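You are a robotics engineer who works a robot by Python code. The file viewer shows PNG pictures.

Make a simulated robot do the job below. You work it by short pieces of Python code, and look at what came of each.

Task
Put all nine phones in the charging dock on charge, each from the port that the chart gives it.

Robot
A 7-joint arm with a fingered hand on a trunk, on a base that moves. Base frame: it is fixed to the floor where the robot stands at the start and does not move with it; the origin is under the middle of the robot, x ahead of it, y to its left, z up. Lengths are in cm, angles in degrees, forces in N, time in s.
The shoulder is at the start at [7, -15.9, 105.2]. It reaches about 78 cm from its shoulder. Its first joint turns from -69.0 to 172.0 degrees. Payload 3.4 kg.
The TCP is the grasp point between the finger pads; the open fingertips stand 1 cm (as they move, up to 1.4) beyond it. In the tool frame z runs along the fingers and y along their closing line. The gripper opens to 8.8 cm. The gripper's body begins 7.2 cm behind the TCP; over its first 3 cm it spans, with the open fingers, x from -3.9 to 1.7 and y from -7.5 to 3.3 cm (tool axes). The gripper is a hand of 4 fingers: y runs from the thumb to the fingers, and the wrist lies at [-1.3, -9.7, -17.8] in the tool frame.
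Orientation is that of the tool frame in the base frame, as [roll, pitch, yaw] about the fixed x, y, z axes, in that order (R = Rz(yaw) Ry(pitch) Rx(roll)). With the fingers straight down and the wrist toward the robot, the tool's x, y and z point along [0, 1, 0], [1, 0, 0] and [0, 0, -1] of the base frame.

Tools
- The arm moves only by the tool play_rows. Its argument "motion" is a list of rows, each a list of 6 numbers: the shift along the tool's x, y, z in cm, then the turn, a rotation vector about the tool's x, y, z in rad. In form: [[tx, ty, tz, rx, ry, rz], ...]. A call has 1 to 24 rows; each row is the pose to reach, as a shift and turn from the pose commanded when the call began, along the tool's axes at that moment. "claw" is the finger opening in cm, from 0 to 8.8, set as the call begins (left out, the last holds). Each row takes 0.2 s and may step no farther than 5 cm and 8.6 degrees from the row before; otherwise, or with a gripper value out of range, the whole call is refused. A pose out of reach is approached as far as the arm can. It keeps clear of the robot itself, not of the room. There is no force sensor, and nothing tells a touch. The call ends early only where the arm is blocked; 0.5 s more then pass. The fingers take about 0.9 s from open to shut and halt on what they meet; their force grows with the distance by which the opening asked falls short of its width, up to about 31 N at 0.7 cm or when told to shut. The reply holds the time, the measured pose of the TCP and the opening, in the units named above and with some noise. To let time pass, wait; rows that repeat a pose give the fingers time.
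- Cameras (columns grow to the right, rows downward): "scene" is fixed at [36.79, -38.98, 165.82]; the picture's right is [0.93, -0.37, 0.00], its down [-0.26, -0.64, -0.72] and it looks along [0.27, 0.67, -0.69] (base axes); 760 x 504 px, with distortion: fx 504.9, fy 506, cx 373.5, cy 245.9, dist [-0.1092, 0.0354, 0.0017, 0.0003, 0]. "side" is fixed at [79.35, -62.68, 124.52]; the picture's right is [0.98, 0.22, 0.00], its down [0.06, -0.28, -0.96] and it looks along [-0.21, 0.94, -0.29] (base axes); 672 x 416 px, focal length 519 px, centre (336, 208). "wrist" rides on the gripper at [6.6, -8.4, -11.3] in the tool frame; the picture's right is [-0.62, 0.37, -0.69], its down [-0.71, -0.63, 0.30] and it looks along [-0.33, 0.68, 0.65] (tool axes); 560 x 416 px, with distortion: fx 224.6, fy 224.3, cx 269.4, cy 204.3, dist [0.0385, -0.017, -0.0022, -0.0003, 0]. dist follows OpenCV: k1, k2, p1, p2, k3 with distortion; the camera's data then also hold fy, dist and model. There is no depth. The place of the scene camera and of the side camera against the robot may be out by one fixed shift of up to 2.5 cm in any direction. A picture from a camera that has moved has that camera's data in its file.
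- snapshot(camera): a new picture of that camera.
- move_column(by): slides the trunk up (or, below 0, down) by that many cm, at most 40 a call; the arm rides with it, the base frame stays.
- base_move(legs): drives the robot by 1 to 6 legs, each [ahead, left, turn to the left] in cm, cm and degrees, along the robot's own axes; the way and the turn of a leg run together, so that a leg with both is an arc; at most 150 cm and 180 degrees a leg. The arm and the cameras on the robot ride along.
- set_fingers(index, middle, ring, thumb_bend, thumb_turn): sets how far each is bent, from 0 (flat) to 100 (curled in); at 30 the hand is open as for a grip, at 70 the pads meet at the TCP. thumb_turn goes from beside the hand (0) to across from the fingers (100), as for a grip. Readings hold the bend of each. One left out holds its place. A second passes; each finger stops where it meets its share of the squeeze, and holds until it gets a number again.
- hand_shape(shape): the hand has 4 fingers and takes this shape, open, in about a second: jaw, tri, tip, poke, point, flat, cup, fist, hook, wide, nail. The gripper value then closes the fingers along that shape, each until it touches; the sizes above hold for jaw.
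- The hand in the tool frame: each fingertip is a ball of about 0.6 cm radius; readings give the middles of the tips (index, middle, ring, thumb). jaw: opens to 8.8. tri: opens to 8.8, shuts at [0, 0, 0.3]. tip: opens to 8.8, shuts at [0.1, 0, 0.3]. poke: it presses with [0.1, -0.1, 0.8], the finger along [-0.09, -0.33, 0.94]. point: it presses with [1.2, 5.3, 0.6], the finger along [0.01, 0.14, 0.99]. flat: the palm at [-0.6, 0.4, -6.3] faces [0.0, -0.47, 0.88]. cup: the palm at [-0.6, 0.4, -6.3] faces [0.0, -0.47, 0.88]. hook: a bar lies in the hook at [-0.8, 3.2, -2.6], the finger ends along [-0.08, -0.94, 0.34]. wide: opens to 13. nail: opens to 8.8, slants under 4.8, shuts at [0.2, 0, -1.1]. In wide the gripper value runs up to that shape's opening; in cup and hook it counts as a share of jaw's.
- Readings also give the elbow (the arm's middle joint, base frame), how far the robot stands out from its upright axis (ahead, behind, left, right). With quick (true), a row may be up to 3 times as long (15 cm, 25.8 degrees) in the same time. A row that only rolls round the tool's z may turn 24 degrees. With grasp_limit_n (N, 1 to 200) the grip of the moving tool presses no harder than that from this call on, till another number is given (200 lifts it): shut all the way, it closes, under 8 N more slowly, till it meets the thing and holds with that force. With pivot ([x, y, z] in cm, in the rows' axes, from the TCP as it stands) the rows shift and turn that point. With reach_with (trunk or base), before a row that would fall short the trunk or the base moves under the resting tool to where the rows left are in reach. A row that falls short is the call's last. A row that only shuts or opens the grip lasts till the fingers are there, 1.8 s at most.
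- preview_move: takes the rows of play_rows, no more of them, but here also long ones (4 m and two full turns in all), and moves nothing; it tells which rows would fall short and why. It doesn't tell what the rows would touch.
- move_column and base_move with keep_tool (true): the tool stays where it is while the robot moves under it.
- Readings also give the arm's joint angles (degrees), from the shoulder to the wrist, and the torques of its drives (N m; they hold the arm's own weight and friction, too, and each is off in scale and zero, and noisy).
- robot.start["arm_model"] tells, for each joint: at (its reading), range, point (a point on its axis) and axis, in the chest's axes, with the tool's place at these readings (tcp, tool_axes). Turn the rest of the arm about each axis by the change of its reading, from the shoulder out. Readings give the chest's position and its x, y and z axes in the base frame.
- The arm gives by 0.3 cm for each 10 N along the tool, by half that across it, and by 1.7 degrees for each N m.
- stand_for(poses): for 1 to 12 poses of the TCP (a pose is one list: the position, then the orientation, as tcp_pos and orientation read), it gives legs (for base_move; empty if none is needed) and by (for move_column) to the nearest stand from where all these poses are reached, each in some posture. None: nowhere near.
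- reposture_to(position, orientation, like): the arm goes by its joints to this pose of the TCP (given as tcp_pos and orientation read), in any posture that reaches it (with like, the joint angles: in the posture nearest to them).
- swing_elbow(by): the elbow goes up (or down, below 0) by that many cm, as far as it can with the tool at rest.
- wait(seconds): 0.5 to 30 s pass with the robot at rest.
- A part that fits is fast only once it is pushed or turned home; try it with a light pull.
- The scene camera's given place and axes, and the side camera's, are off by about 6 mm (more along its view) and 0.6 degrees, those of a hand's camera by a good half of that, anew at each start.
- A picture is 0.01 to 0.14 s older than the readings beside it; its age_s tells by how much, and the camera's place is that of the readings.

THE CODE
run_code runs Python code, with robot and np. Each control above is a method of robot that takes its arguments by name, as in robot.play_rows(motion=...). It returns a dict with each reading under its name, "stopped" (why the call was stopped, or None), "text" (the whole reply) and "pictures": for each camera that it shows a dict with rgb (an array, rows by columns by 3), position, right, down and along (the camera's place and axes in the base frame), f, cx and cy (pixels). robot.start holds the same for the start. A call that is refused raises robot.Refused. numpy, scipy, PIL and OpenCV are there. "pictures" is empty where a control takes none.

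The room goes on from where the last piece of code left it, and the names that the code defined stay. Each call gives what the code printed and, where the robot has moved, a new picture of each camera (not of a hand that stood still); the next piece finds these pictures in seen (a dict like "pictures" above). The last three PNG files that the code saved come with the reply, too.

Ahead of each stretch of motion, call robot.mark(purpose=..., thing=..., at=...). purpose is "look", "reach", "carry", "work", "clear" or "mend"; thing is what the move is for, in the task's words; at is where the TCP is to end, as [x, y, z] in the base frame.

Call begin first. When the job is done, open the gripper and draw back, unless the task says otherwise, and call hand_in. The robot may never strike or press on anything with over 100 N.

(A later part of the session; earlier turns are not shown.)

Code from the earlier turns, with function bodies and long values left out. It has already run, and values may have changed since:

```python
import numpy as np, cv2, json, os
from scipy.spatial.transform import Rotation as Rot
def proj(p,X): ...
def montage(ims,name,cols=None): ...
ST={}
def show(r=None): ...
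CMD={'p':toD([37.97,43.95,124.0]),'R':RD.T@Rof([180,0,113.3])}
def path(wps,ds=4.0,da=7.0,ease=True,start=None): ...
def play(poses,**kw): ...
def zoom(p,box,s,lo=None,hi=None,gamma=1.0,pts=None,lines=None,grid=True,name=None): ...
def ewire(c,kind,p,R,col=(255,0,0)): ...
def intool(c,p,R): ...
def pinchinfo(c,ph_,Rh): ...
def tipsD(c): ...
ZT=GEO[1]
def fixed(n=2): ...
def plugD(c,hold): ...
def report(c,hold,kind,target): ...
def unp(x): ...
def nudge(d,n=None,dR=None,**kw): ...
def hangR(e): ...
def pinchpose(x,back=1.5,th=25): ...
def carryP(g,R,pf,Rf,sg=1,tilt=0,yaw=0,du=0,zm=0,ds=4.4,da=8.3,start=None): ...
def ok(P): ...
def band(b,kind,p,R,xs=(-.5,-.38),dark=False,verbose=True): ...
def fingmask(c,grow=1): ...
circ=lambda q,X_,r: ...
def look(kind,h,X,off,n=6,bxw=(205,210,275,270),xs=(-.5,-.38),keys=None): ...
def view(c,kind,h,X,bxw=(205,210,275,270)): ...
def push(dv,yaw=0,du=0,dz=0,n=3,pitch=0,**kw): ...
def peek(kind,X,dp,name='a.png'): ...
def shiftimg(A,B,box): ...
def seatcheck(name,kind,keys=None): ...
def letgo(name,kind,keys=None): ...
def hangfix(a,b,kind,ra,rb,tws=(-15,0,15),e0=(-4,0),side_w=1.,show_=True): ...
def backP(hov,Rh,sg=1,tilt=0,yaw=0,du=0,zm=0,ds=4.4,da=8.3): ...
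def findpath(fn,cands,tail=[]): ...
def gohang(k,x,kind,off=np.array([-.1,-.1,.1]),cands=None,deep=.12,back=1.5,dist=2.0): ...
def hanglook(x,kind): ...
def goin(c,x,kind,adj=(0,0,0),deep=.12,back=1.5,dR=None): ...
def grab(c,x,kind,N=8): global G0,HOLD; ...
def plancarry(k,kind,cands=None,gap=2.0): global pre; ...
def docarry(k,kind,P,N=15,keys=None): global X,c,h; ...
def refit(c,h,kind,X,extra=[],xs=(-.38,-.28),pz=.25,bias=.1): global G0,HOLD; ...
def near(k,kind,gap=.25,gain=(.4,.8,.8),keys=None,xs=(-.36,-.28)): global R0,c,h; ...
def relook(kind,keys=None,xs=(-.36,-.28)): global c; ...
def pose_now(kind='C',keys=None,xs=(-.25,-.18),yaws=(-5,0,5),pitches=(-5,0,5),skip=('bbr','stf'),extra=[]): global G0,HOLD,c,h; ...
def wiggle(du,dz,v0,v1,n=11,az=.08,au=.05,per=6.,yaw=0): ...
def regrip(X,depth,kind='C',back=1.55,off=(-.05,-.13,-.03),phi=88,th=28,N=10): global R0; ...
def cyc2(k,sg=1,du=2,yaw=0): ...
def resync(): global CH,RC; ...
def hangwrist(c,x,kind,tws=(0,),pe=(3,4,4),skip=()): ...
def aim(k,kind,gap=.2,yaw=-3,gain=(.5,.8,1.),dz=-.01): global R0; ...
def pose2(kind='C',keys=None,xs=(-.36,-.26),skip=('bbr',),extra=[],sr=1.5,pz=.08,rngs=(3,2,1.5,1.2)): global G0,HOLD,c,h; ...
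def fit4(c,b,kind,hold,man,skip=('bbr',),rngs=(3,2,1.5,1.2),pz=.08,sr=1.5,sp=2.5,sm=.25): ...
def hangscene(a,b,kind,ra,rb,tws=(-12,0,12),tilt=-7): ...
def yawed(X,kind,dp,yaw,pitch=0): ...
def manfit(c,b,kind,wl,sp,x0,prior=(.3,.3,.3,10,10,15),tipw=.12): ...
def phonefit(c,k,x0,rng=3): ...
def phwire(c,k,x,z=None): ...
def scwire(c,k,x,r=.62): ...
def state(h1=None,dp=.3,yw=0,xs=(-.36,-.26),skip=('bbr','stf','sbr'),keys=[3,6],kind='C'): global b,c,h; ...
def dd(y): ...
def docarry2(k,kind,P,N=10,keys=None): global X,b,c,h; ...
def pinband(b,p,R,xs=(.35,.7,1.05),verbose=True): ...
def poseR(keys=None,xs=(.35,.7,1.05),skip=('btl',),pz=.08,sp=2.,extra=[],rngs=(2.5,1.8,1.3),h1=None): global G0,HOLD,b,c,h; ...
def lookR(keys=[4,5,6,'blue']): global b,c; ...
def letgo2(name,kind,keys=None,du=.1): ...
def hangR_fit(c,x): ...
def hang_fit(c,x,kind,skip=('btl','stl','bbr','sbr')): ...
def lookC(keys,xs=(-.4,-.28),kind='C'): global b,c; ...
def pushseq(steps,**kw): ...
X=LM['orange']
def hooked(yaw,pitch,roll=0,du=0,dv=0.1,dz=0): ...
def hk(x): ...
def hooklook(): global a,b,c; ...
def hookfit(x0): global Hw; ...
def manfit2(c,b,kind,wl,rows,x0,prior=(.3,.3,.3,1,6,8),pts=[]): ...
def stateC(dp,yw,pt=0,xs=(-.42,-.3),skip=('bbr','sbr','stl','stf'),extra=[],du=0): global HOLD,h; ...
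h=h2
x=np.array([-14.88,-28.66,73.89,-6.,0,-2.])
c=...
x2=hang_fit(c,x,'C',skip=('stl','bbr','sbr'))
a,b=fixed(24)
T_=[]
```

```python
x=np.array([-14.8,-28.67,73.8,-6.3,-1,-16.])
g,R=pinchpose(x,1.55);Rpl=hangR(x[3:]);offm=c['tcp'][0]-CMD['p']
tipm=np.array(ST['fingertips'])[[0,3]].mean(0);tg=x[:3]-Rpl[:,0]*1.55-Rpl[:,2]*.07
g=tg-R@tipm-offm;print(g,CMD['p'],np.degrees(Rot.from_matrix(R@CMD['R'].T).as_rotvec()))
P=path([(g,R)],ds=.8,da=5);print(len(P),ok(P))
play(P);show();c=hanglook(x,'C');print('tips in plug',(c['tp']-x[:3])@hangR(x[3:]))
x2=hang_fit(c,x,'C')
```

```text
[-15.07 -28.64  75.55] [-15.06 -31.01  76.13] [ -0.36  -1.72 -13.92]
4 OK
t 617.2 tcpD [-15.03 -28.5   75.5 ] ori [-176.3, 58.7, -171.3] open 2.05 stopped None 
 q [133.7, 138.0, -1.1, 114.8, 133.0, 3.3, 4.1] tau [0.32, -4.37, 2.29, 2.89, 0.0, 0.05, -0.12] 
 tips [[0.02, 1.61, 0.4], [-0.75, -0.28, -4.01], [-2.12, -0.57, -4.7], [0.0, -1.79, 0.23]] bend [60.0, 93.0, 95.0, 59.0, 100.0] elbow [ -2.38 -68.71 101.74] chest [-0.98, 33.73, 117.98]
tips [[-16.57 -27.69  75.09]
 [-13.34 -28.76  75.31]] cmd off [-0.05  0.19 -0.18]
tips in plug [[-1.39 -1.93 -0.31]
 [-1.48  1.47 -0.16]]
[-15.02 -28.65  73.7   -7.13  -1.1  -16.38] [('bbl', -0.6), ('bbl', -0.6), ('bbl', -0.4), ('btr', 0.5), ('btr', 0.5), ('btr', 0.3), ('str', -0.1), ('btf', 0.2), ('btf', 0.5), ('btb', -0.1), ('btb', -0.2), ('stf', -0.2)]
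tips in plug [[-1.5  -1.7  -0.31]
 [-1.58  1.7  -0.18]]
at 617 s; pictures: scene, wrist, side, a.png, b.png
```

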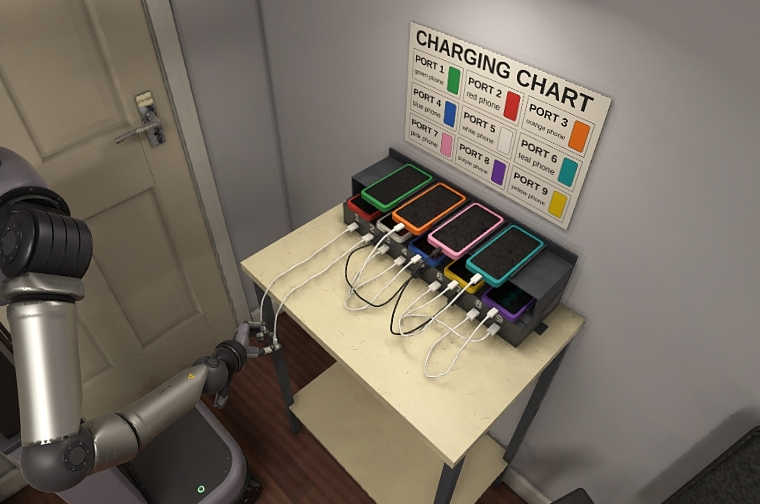

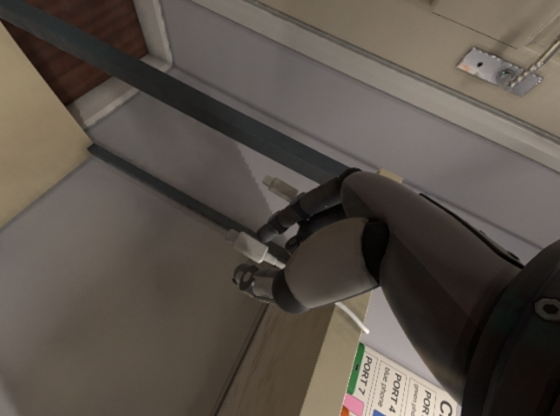

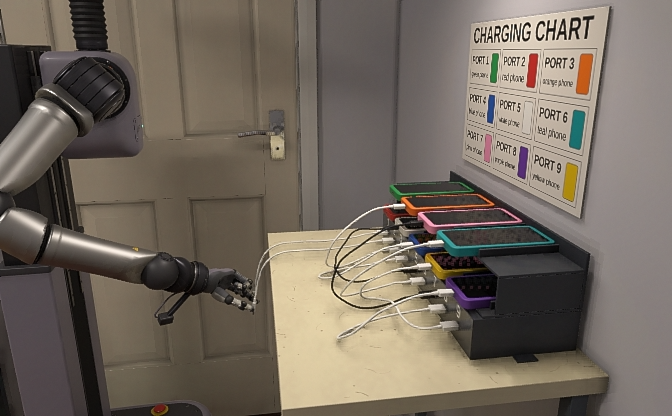

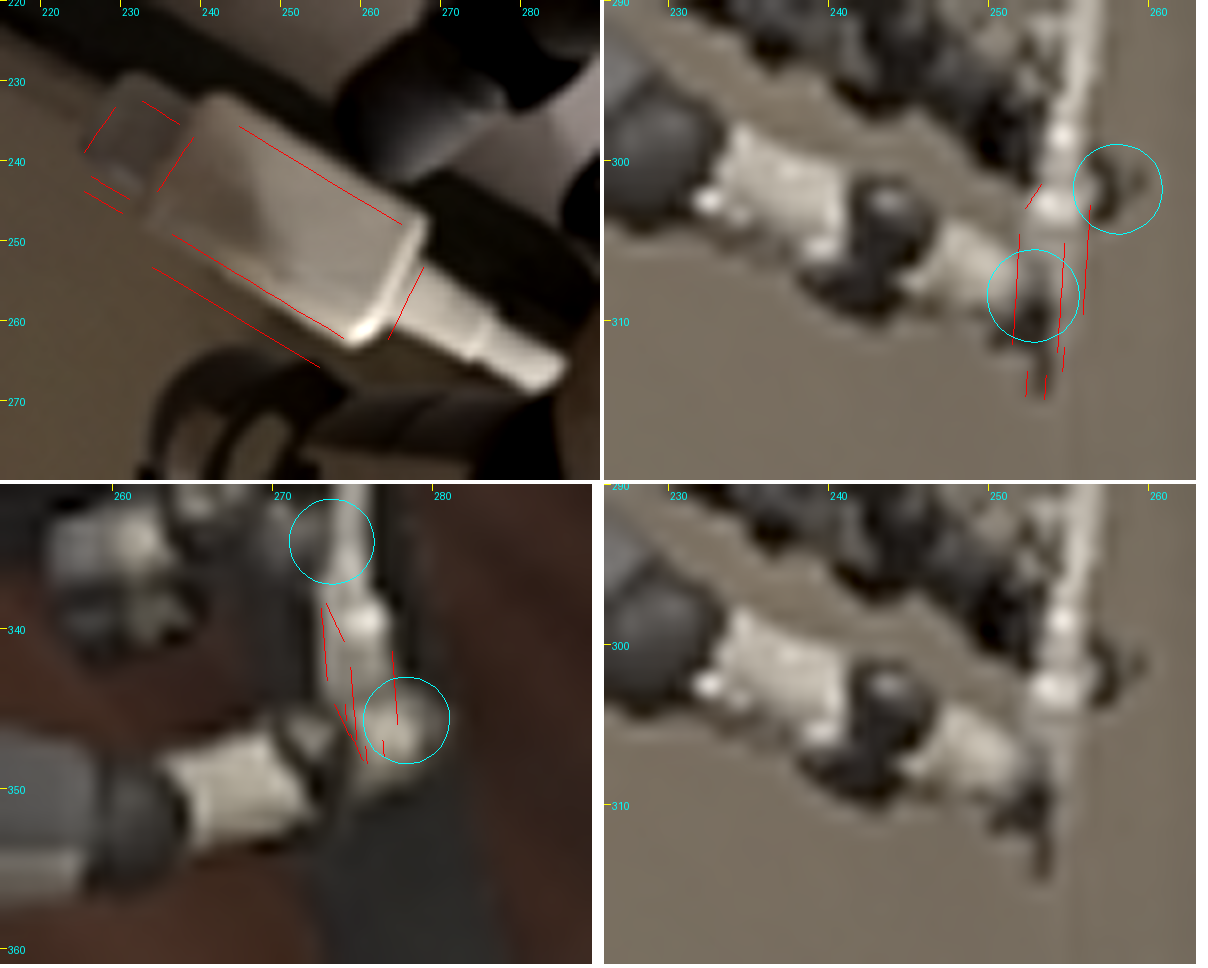

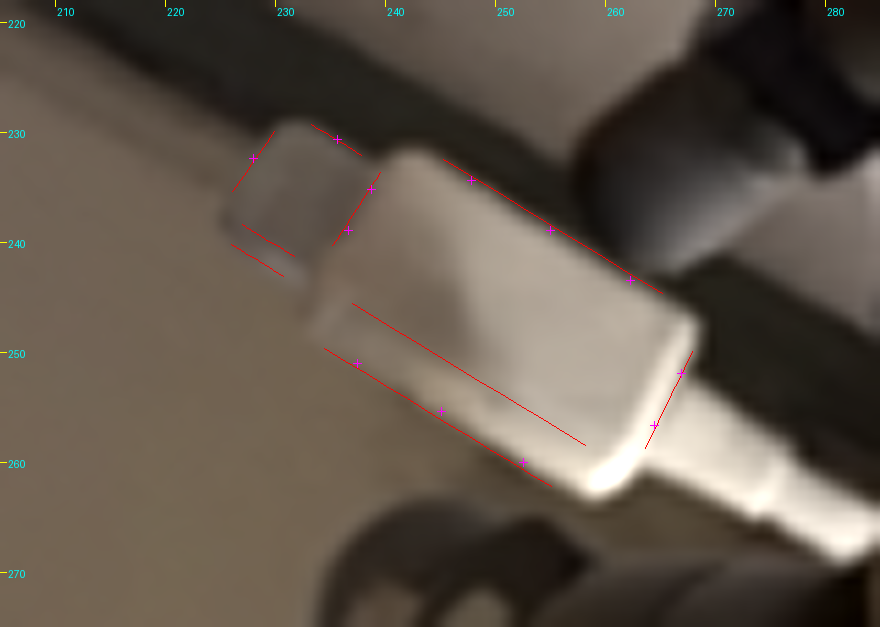

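```python
x=x2.copy();x[1]+=.1
c=grab(c,x,'C',N=9)
x3=hang_fit(c,x,'C',skip=('stl','bbr','sbr'))
```

```text
t 618.6 tcpD [-15.03 -28.47  75.46] ori [-176.3, 58.7, -171.3] open 0.89 stopped None 
 q [133.9, 138.0, -1.2, 114.7, 132.9, 3.3, 4.1] tau [-0.2, -3.96, 2.49, 3.12, 0.01, 0.15, -0.17] 
 tips [[0.1, 0.74, 0.3], [-0.75, -0.31, -4.5], [-2.13, -0.55, -5.01], [0.07, -1.17, 0.19]] bend [68.0, 97.0, 98.0, 64.0, 100.0] elbow [ -2.84 -68.98 101.43] chest [-0.98, 33.74, 117.98]
tips [[-15.76 -28.02  75.06]
 [-13.95 -28.62  75.21]] cmd off [-0.05  0.22 -0.22]
[[-1.42 -0.81 -0.13]
 [-1.49  1.1  -0.05]]
[-14.99 -28.55  73.66  -7.03   2.66 -16.33] [('bbl', 0.1), ('str', -0.3), ('btf', -0.2), ('btf', -0.3), ('btb', 0.1), ('stf', 0.6)]
tips in plug [[-1.4  -0.93 -0.11]
 [-1.6   0.97 -0.02]]
at 619 s; pictures: scene, wrist, side, a.png, b.png
```

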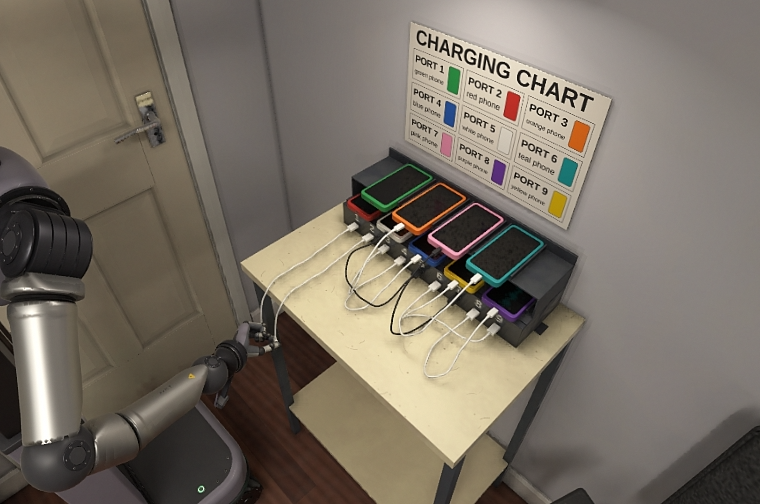

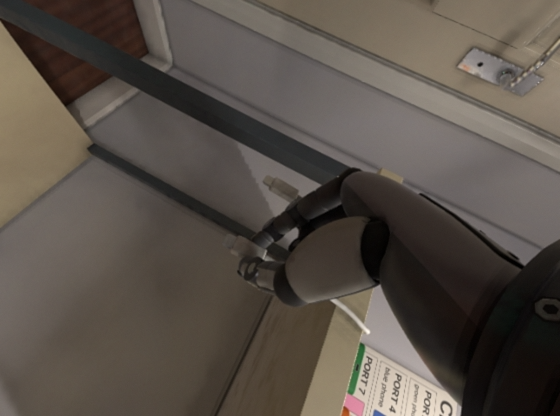

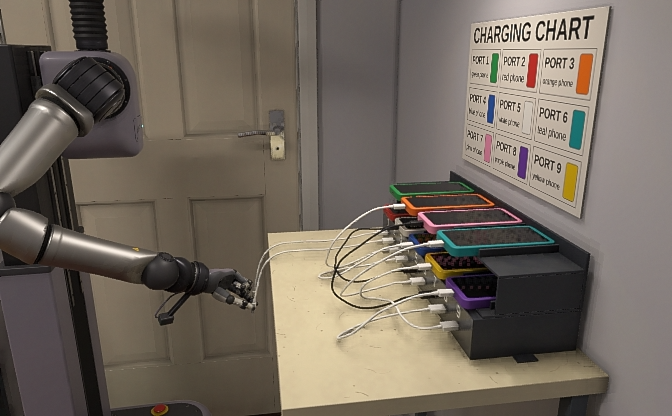

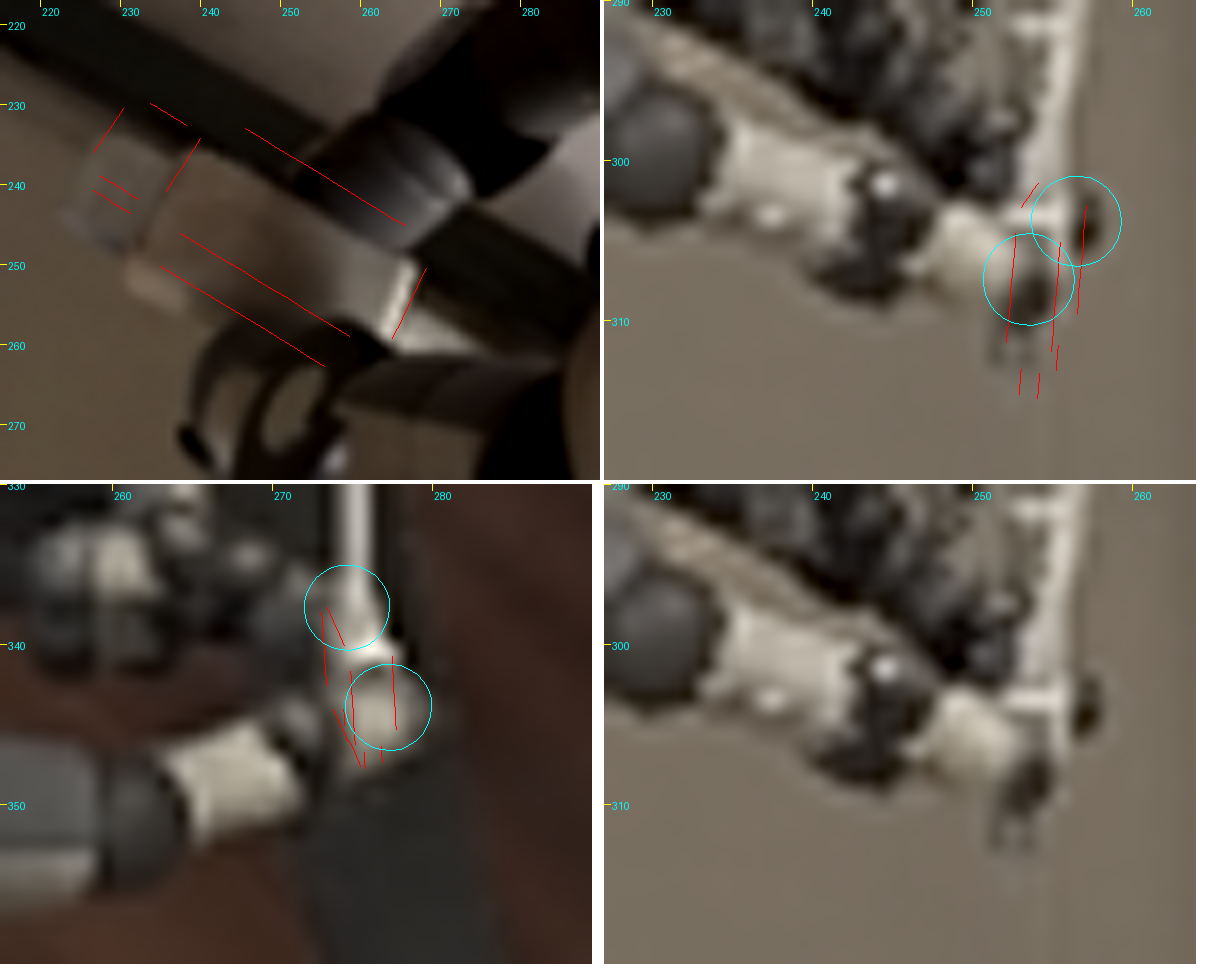

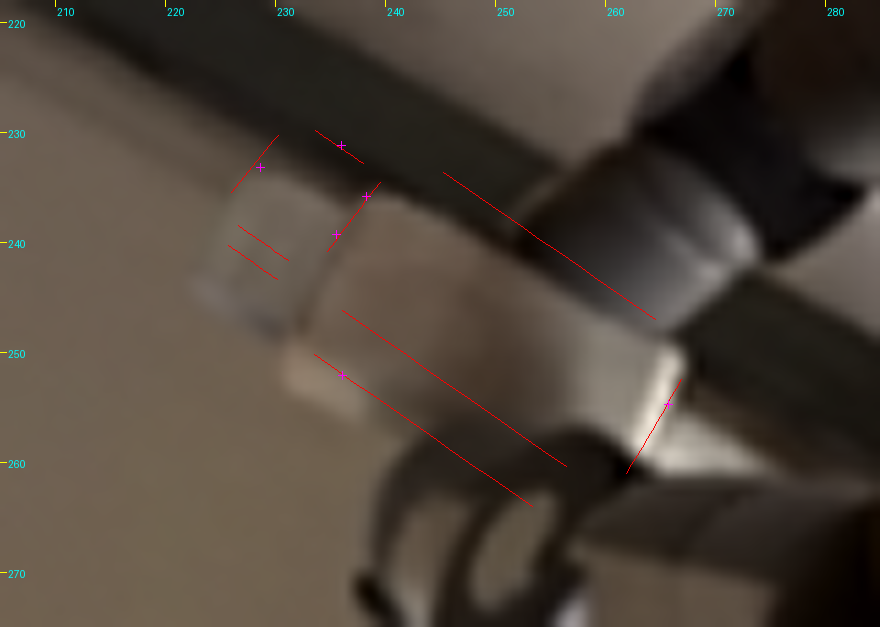

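```python
y=x.copy();y[:3]+=hangR(y[3:])@np.array([.05,.25,.08]);y[3]-=1
x3=hang_fit(c,y,'C',skip=('stl','bbr','sbr','btl'))
HOLD=intool(c,x3[:3],hangR(x3[3:]));print(pinchinfo(c,*HOLD))
P=plancarry(2,'C',cands=[(1,0,0,1),(1,5,18,1),(1,5,18,3),(1,0,20,0),(1,10,20,2),(1,0,-15,0),(1,10,30,0)])
if P: print(np.array([p for p,_ in P]))
```

```text
[-14.67 -28.69  73.71  -8.46  -3.2  -16.47] [('bbl', -0.4), ('btr', 0.1), ('str', 0.0), ('btf', 0.4), ('btf', 0.4), ('btb', -0.2), ('stf', -0.1)]
tips in plug [[-1.48 -1.13 -0.14]
 [-1.47  0.78 -0.07]]
[[-1.48 -1.13 -0.14]
 [-1.47  0.78 -0.07]]
(1, 0, 0, 1) 24 row 8, 9, 10, 11, 12, 13, 14, 15, 16, 17, 18, 19, 20, 21, 22, 23, 24 (row 8: 
(1, 5, 18, 1) 25 OK
[[-15.07 -29.19  78.95]
 [-15.07 -29.35  80.42]
 [-15.07 -29.46  81.37]
 [-15.07 -29.54  82.09]
 [-15.07 -29.59  82.76]
 [-15.07 -29.6   83.58]
 [-15.03 -29.55  84.56]
 [-14.96 -29.44  85.59]
 [-14.86 -29.26  86.64]
 [-14.76 -29.04  87.68]
 [-14.69 -28.77  88.67]
 [-14.67 -28.47  89.59]
 [-14.69 -27.95  90.56]
 [-14.75 -27.16  91.57]
 [-14.84 -26.15  92.53]
 [-14.96 -24.99  93.32]
 [-15.1  -23.75  93.85]
 [-15.29 -22.48  94.05]
 [-15.76 -21.11  94.15]
 [-16.43 -19.54  94.23]
 [-17.17 -17.72  94.29]
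 [-17.82 -15.58  94.33]
 [-18.25 -12.96  94.26]
 [-18.57  -9.12  93.49]
 [-18.82  -4.51  92.33]]
at 619 s; pictures: scene, wrist, side, b.png
```

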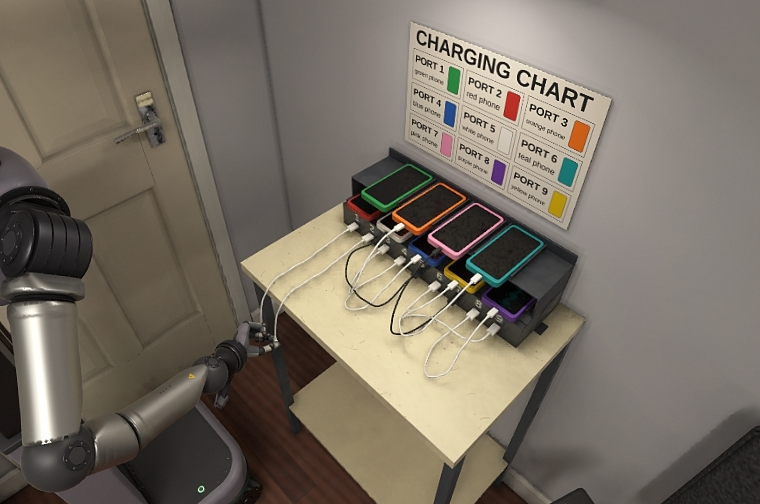

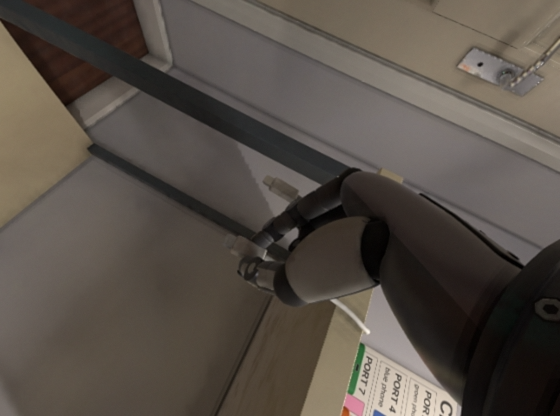

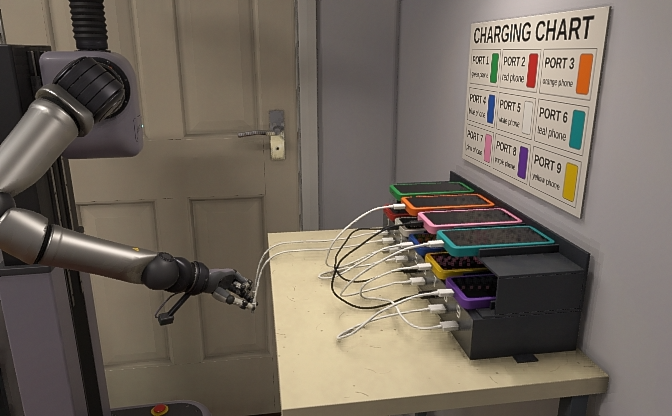

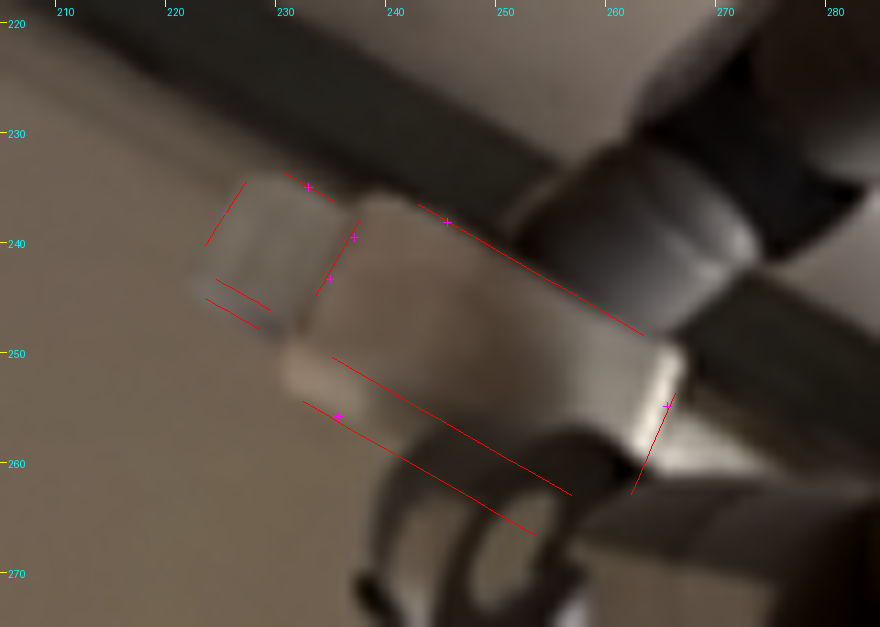

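```python
y=x3.copy();y[:3]+=hangR(y[3:])@np.array([0,-.08,.03]);HOLD=intool(c,y[:3],hangR(y[3:]))
P2=plancarry(2,'C',cands=[(1,0,12,1),(1,3,14,1),(1,0,18,1),(1,5,18,1)])
P=P2 or P
docarry2(2,'C',P,N=10,keys=[1,2,3,'white'])
print('tips',tipsD(c)+[0,0,ZT])
```

```text
(1, 0, 12, 1) 25 OK
t 625.3 tcpD [-19.17  -3.93  92.25] ori [179.1, -23.2, 19.4] open 0.84 stopped None 
 q [83.3, 34.4, 81.3, 83.6, 47.5, 98.3, -26.1] tau [14.7, -0.34, 4.82, -0.77, -0.5, 0.12, -0.21] 
 tips [[0.19, 0.78, 0.31], [-0.67, -0.22, -5.03], [-2.12, -0.3, -5.59], [0.18, -1.12, 0.18]] bend [68.0, 100.0, 100.0, 65.0, 100.0] elbow [ -8.82 -31.32 114.82] chest [-0.86, 33.72, 118.11]
loc +- [0.02 0.02 0.02] pts 1/2 edges 37/38 | tcp [-19.2   -4.19  92.16] off [-0.3   0.32 -0.15] [-0.08 -0.28 -0.2 ]
with plugs 30 shift [ 0.    0.01 -0.  ] +- [0.02 0.02 0.01] off [-0.29  0.32 -0.15]
tip-target [-0.28 -1.88 -0.11] roll,pitch(down+),yaw [-0.29  0.09 -0.21]
tips [[-18.4   -3.92  91.96]
 [-20.3   -3.9   92.04]]
at 625 s; pictures: scene, wrist, side, a.png
```

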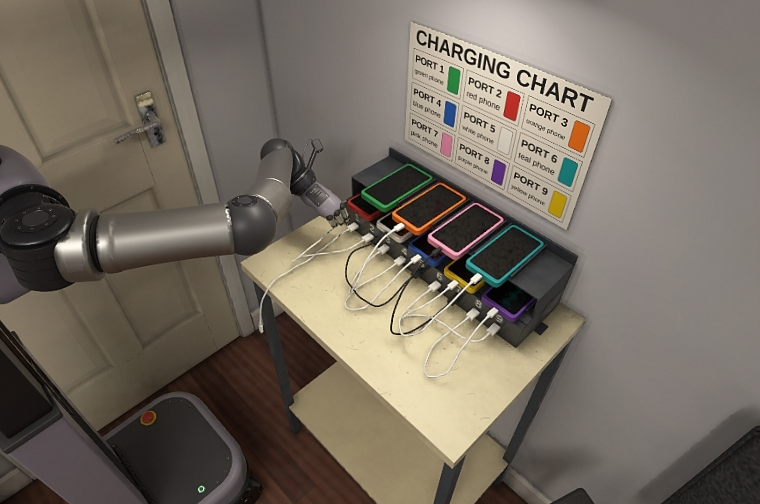

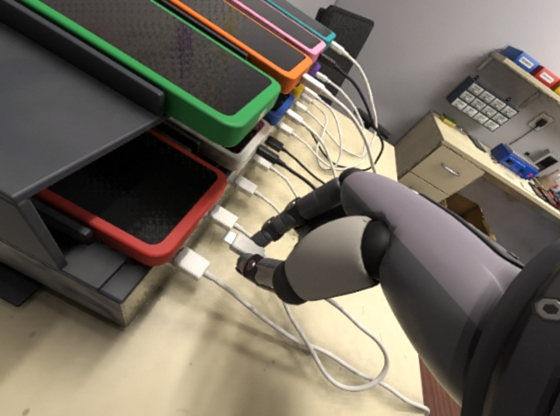

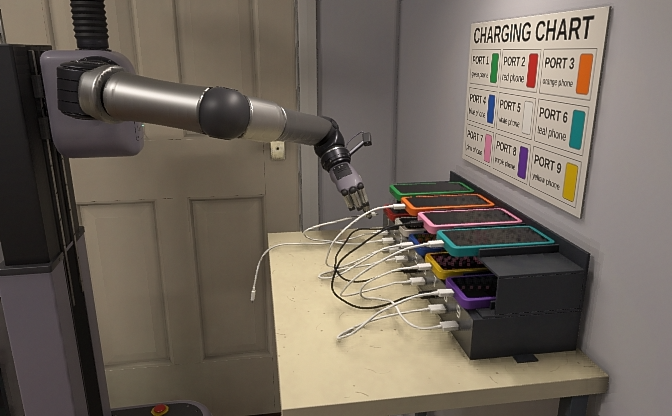

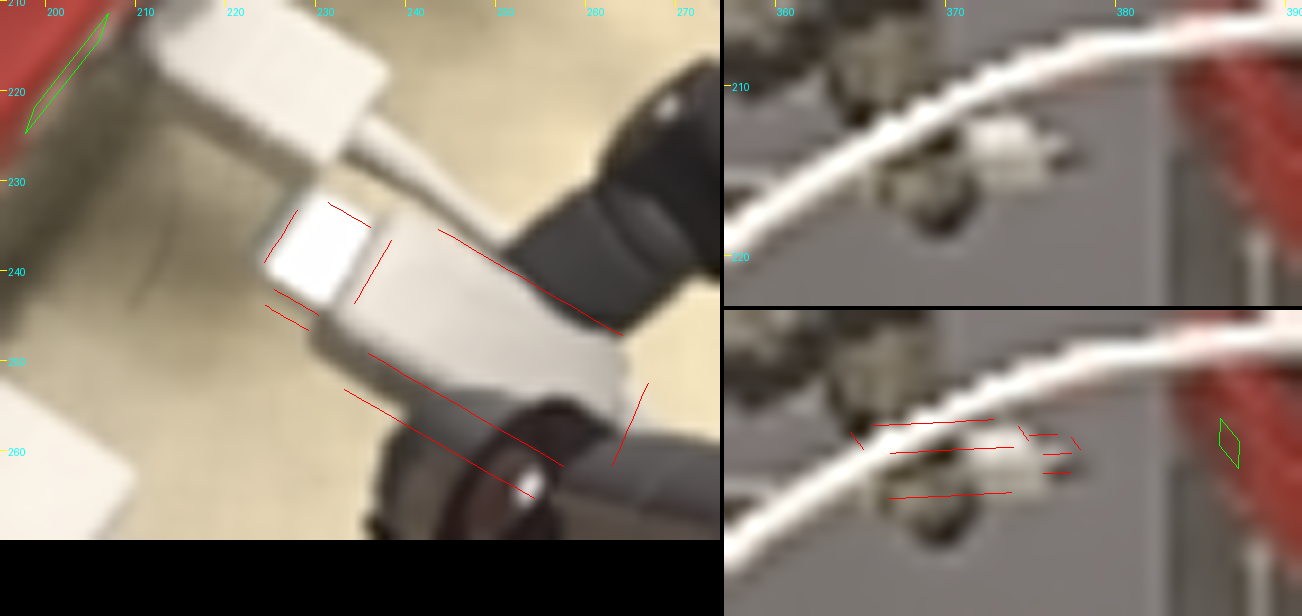

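```python
h1=(h[0]+h[1]@np.array([.06,-.03,0]),h[1])
man=[(p_,col,row-.2) for p_,col,row in band(b,'C',*plugD(c,h1),xs=(-.4,-.28))]
h=fit4(c,b,'C',h1,man,skip=('bbr','sbr','stl'),pz=.15,sr=.6,sp=4);report(c,h,'C',X);print('pinch',pinchinfo(c,*h));view(c,'C',h,X,bxw=(195,210,275,270))
xr=phonefit(c,'red',[0,0,0]);xg=phonefit(c,'green',[0,0,0])
```

```text
band x -0.4 col 373.1 centre off -2.80 width 1.30 hi 206
band x -0.28 col 373.7 centre off -2.90 width 1.30 hi 200
d [ 0.2   0.14  0.45 -0.1  -4.83  7.1 ] side [0.14 0.17] [('btl', 0.2), ('bbl', -0.5), ('sbl', -1.0), ('btr', -0.1), ('btr', 0.9), ('str', 0.1), ('btf', 0.1), ('btf', -0.4), ('btb', -0.6), ('btb', 0.2), ('stf', 0.8), ('stf', 0.2)]
tip-target [-0.68 -1.7   0.53] roll,pitch(down+),yaw [-0.67 -4.69  6.93]
pinch [[-1.8  -1.19 -0.58]
 [-1.53  0.69 -0.49]]
red shift u,v,yaw [-0.    0.01 -0.08] +- [0.02 0.01 0.38] 10 [[-0.9, 0.7], [0.0, 0.7], [0.9, 0.7], [1.8, 0.7], [2.5, 0.7], [-3.4, 3.8], [3.4, 1.6], [3.4, 2.2], [3.4, 2.9], [3.4, 3.8]]
green shift u,v,yaw [-0.   -0.01 -0.05] +- [0.02 0.01 0.17] 16 [[-2.5, 0.7], [-1.8, 0.7], [-0.9, 0.7], [0.0, 0.7], [0.9, 0.7], [1.8, 0.7], [2.5, 0.7], [-3.4, 1.6], [-3.4, 2.2], [-3.4, 2.9], [-3.4, 3.8], [-3.4, 6.0], [-3.4, 9.0], [3.4, 3.8], [3.4, 6.0], [3.4, 9.0]]
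at 625 s; pictures: a.png
```

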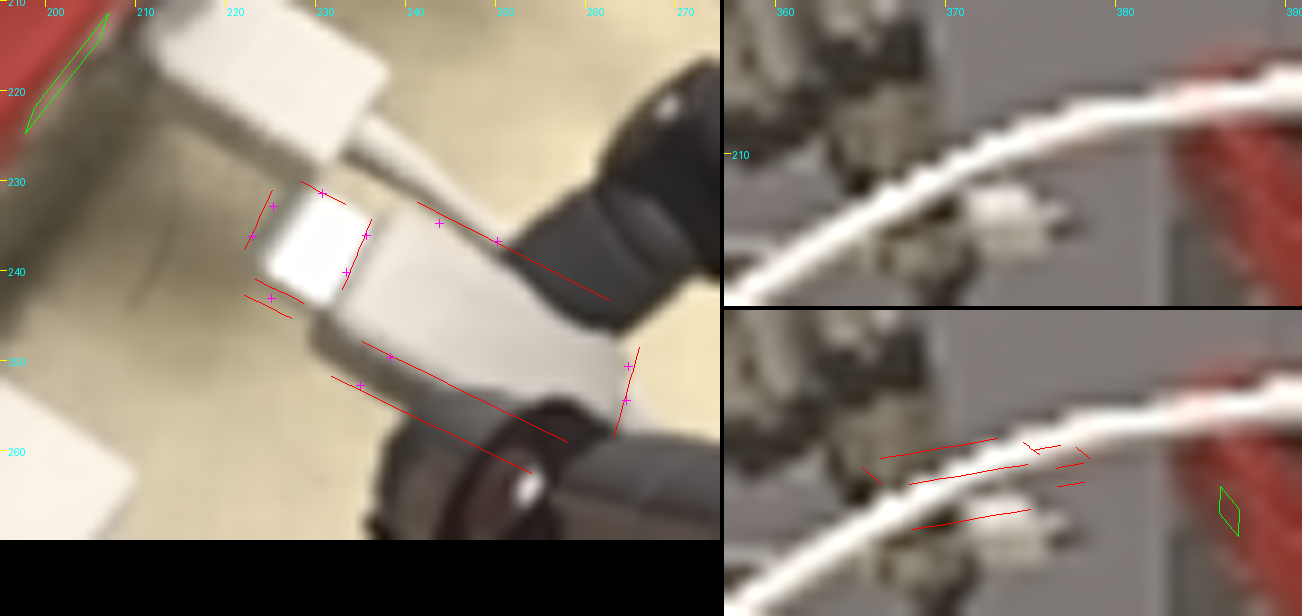

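```python
g_=b['avg'].mean(2);print(np.c_[np.arange(209,219),g_[209:219,370:379]].round().astype(int))
h=h1
p_,R_=plugD(c,h)
for xx in(-.5,-.3): print([proj(b,p_+R_@[xx,y_,z_])[0].round(2) for y_,z_ in((.595,.31),(0,.31),(-.595,.31),(-.595,-.31))])
print(proj(b,p_+R_@[.33,0,.13]),proj(b,p_+R_@[.33,-.42,0]))
```

```text
[[209  82 107 241 253 252 211 160 122 105]
 [210 228 252 216 153 109  96  86  87  91]
 [211 201 121  82 108  85  84  93  96  97]
 [212  85 156 209 212 194  89  86  92  98]
 [213  39 142 206 196 187 152 141  90  91]
 [214  88 113 136 134 139 132  60  60  82]
 [215  76  65 125 128 135 130  95  98  98]
 [216  66  41  88 101  93  93  94  96  96]
 [217  26  51 100  94  94  94  95  96  96]
 [218  36  93  98  95  94  95  96  96  96]]
[array([372.07, 211.46]), array([372.67, 212.27]), array([373.27, 213.08]), array([373.23, 215.91])]
[array([372.99, 211.42]), array([373.6 , 212.22]), array([374.21, 213.04]), array([374.16, 215.87])]
[[376.51 212.9 ]] [[376.94 214.07]]
at 625 s; pictures: none, as the robot has not moved
```

```python
man=[(np.array([-.3,0,.31]),373.6,212.62),(np.array([-.5,0,.31]),372.67,212.67)]
h=fit4(c,b,'C',h1,man,skip=('bbr','sbr','stl'),pz=.15,sr=.6,sp=3);report(c,h,'C',X);print('pinch',pinchinfo(c,*h));view(c,'C',h,X,bxw=(195,210,275,270))
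```

```text
d [ 0.09 -0.07 -0.06  0.23  0.11 -0.29] side [ 0.   -0.01] [('btl', -0.2), ('btl', 0.0), ('bbl', -0.3), ('sbl', -0.1), ('btr', 0.6), ('btr', 0.1), ('str', 0.1), ('btf', -0.1), ('btf', 0.1), ('btb', 0.0), ('stf', -0.3)]
tip-target [-0.17 -1.73 -0.17] roll,pitch(down+),yaw [-0.05  0.21 -0.49]
pinch [[-1.53 -1.   -0.08]
 [-1.52  0.9   0.01]]
at 625 s; pictures: a.png
```

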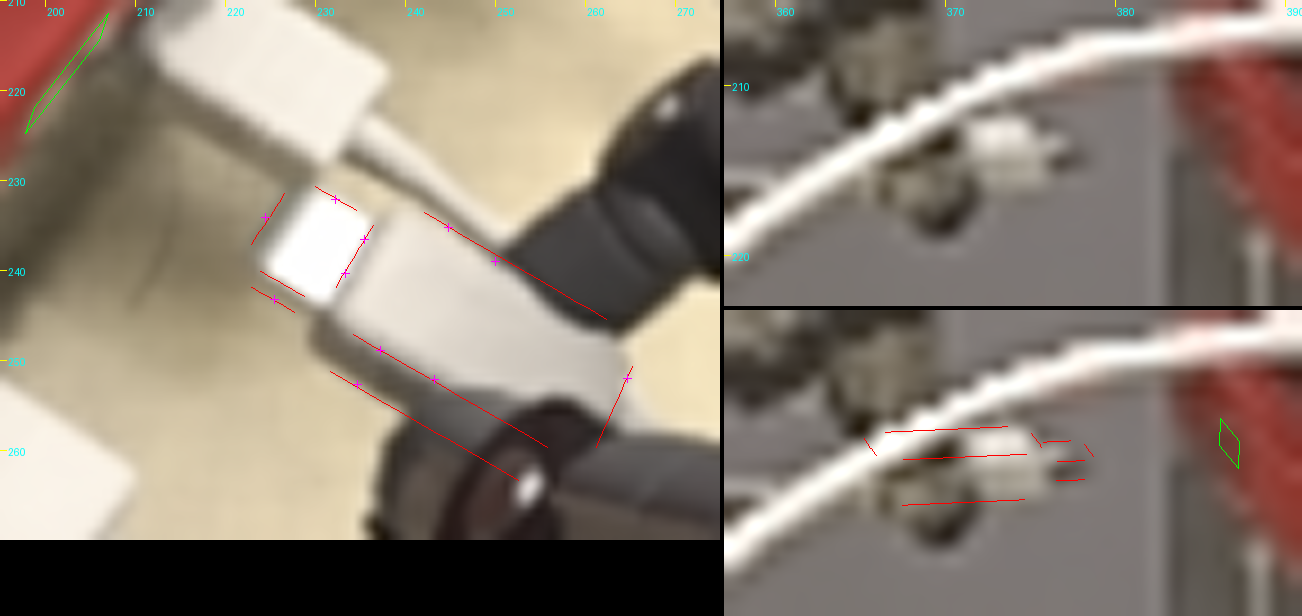

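```python
K2=[1,2,3,'white']
aim(2,'C',gap=.35,yaw=-2.5)
lookC(K2);print(c['off'])
```

```text
move [0.09 1.38 0.15]
loc +- [0.02 0.02 0.01] pts 1/2 edges 31/31 | tcp [-18.82  -2.93  92.24] off [-0.01  0.19 -0.22] [-0.04  0.15  0.08]
same hold tip-target [ 0.27 -0.48 -0.07] roll,pitch(down+),yaw [ 0.41 -0.   -2.21]
tips [[-18.02  -2.7   92.04]
 [-19.92  -2.61  92.15]]
band x -0.4 col 379.9 centre off 0.30 width 2.10 hi 191
band x -0.28 col 380.4 centre off 0.25 width 2.00 hi 192
[-0.01  0.19 -0.21]
at 627 s; pictures: scene, wrist, side, a.png
```

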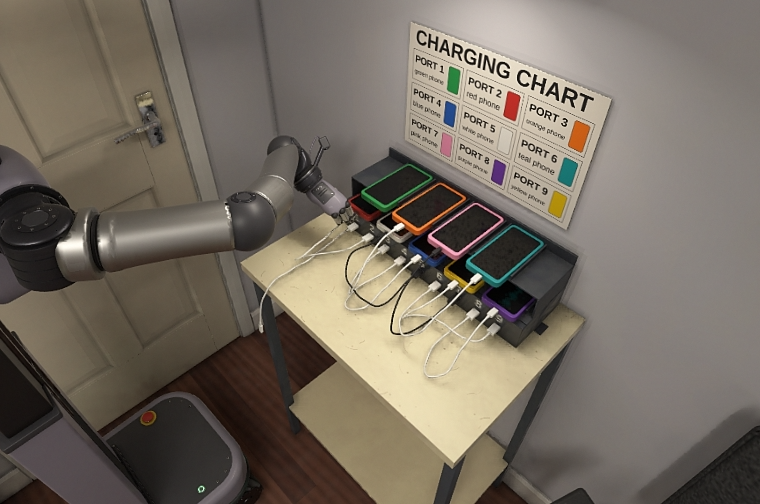

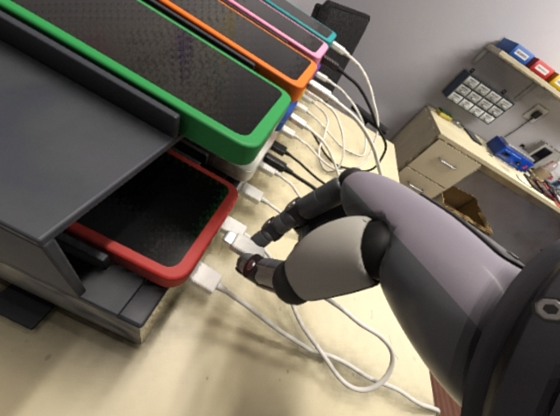

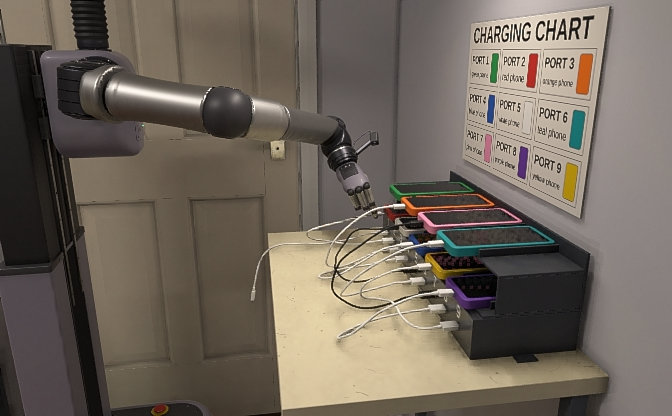

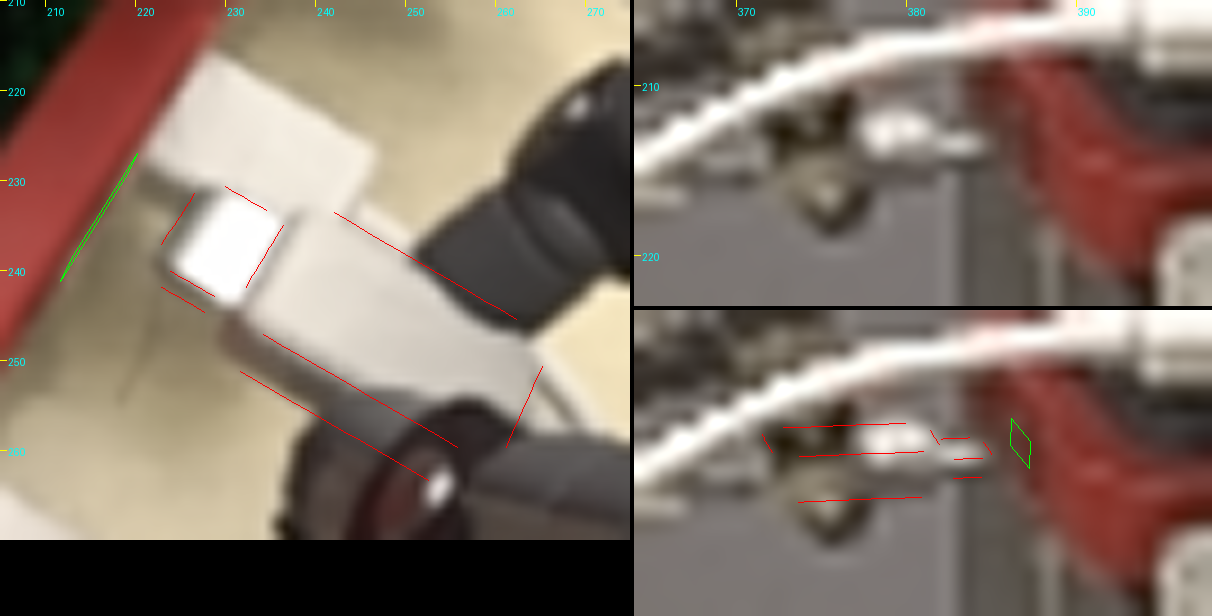

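```python
nudge([-.28,.3,.09],n=2)
lookC(K2);print(c['off']);R0=dict(ST)
```

```text
loc +- [0.03 0.02 0.02] pts 0/1 edges 30/30 | tcp [-19.05  -2.82  92.24] off [ 0.04  0.01 -0.31] [-0.02  0.17  0.13]
same hold tip-target [ 0.05 -0.36 -0.08] roll,pitch(down+),yaw [ 0.43 -0.02 -2.16]
tips [[-18.24  -2.58  92.03]
 [-20.14  -2.5   92.14]]
band x -0.4 col 380.2 centre off 0.15 width 2.00 hi 205
band x -0.28 col 380.7 centre off 0.15 width 2.00 hi 195
[ 0.05  0.01 -0.31]
at 628 s; pictures: scene, wrist, side, a.png
```

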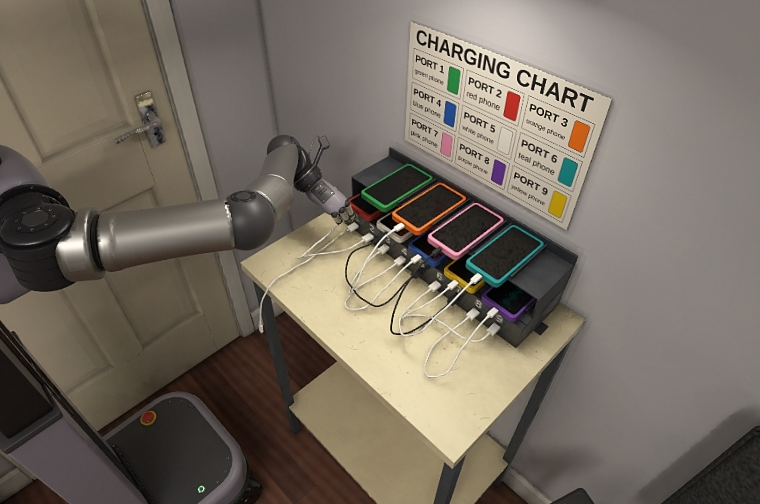

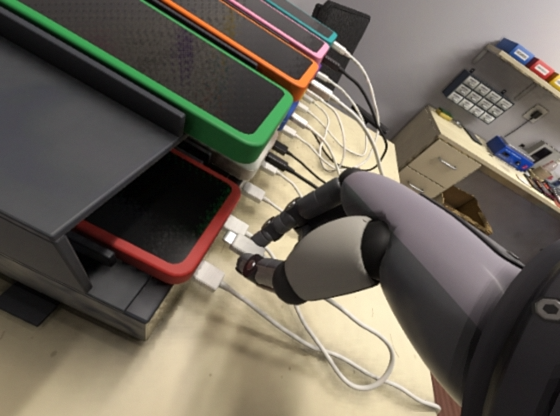

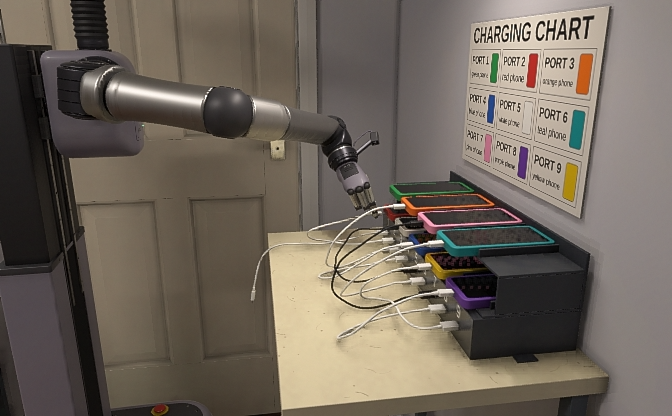

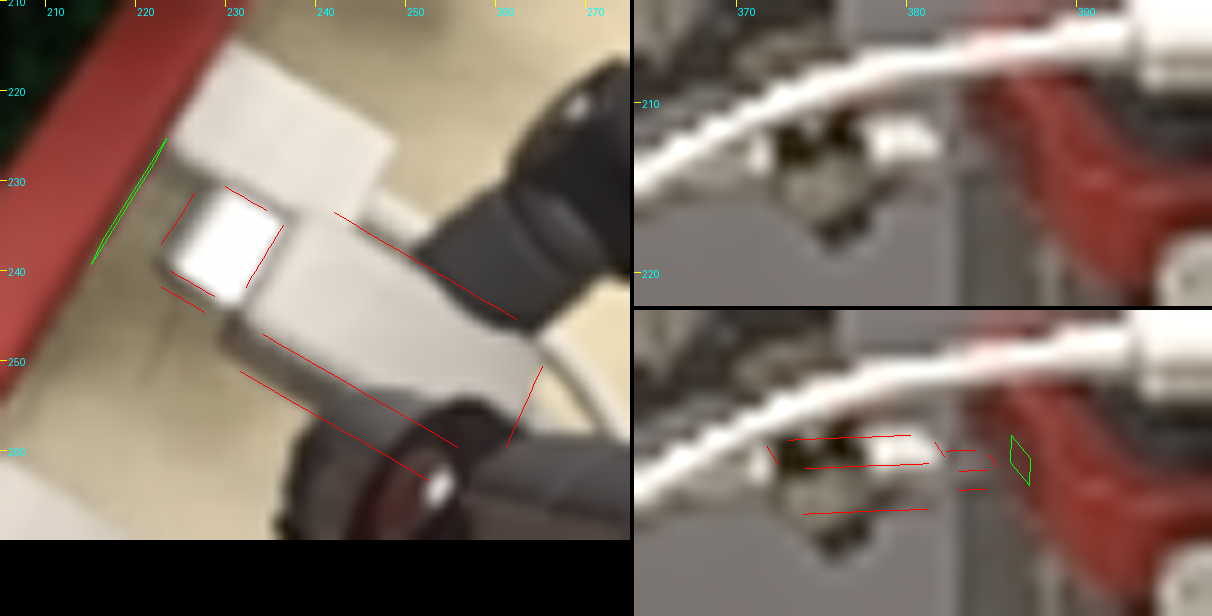

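```python
nudge([-.04,.27,.11],n=2)
lookC(K2);print(c['off']);R0=dict(ST)
```

```text
loc +- [0.03 0.02 0.03] pts 0/1 edges 29/29 | tcp [-19.08  -2.51  92.29] off [ 0.05  0.05 -0.37] [-0.03  0.18  0.14]
same hold tip-target [ 0.01 -0.05 -0.02] roll,pitch(down+),yaw [ 0.45 -0.02 -2.15]
tips [[-18.28  -2.27  92.09]
 [-20.18  -2.19  92.19]]
band x -0.4 col 381.6 centre off 0.35 width 2.00 hi 212
band x -0.28 col 382.1 centre off 0.35 width 2.00 hi 204
[ 0.05  0.05 -0.36]
at 629 s; pictures: scene, wrist, side, a.png
```

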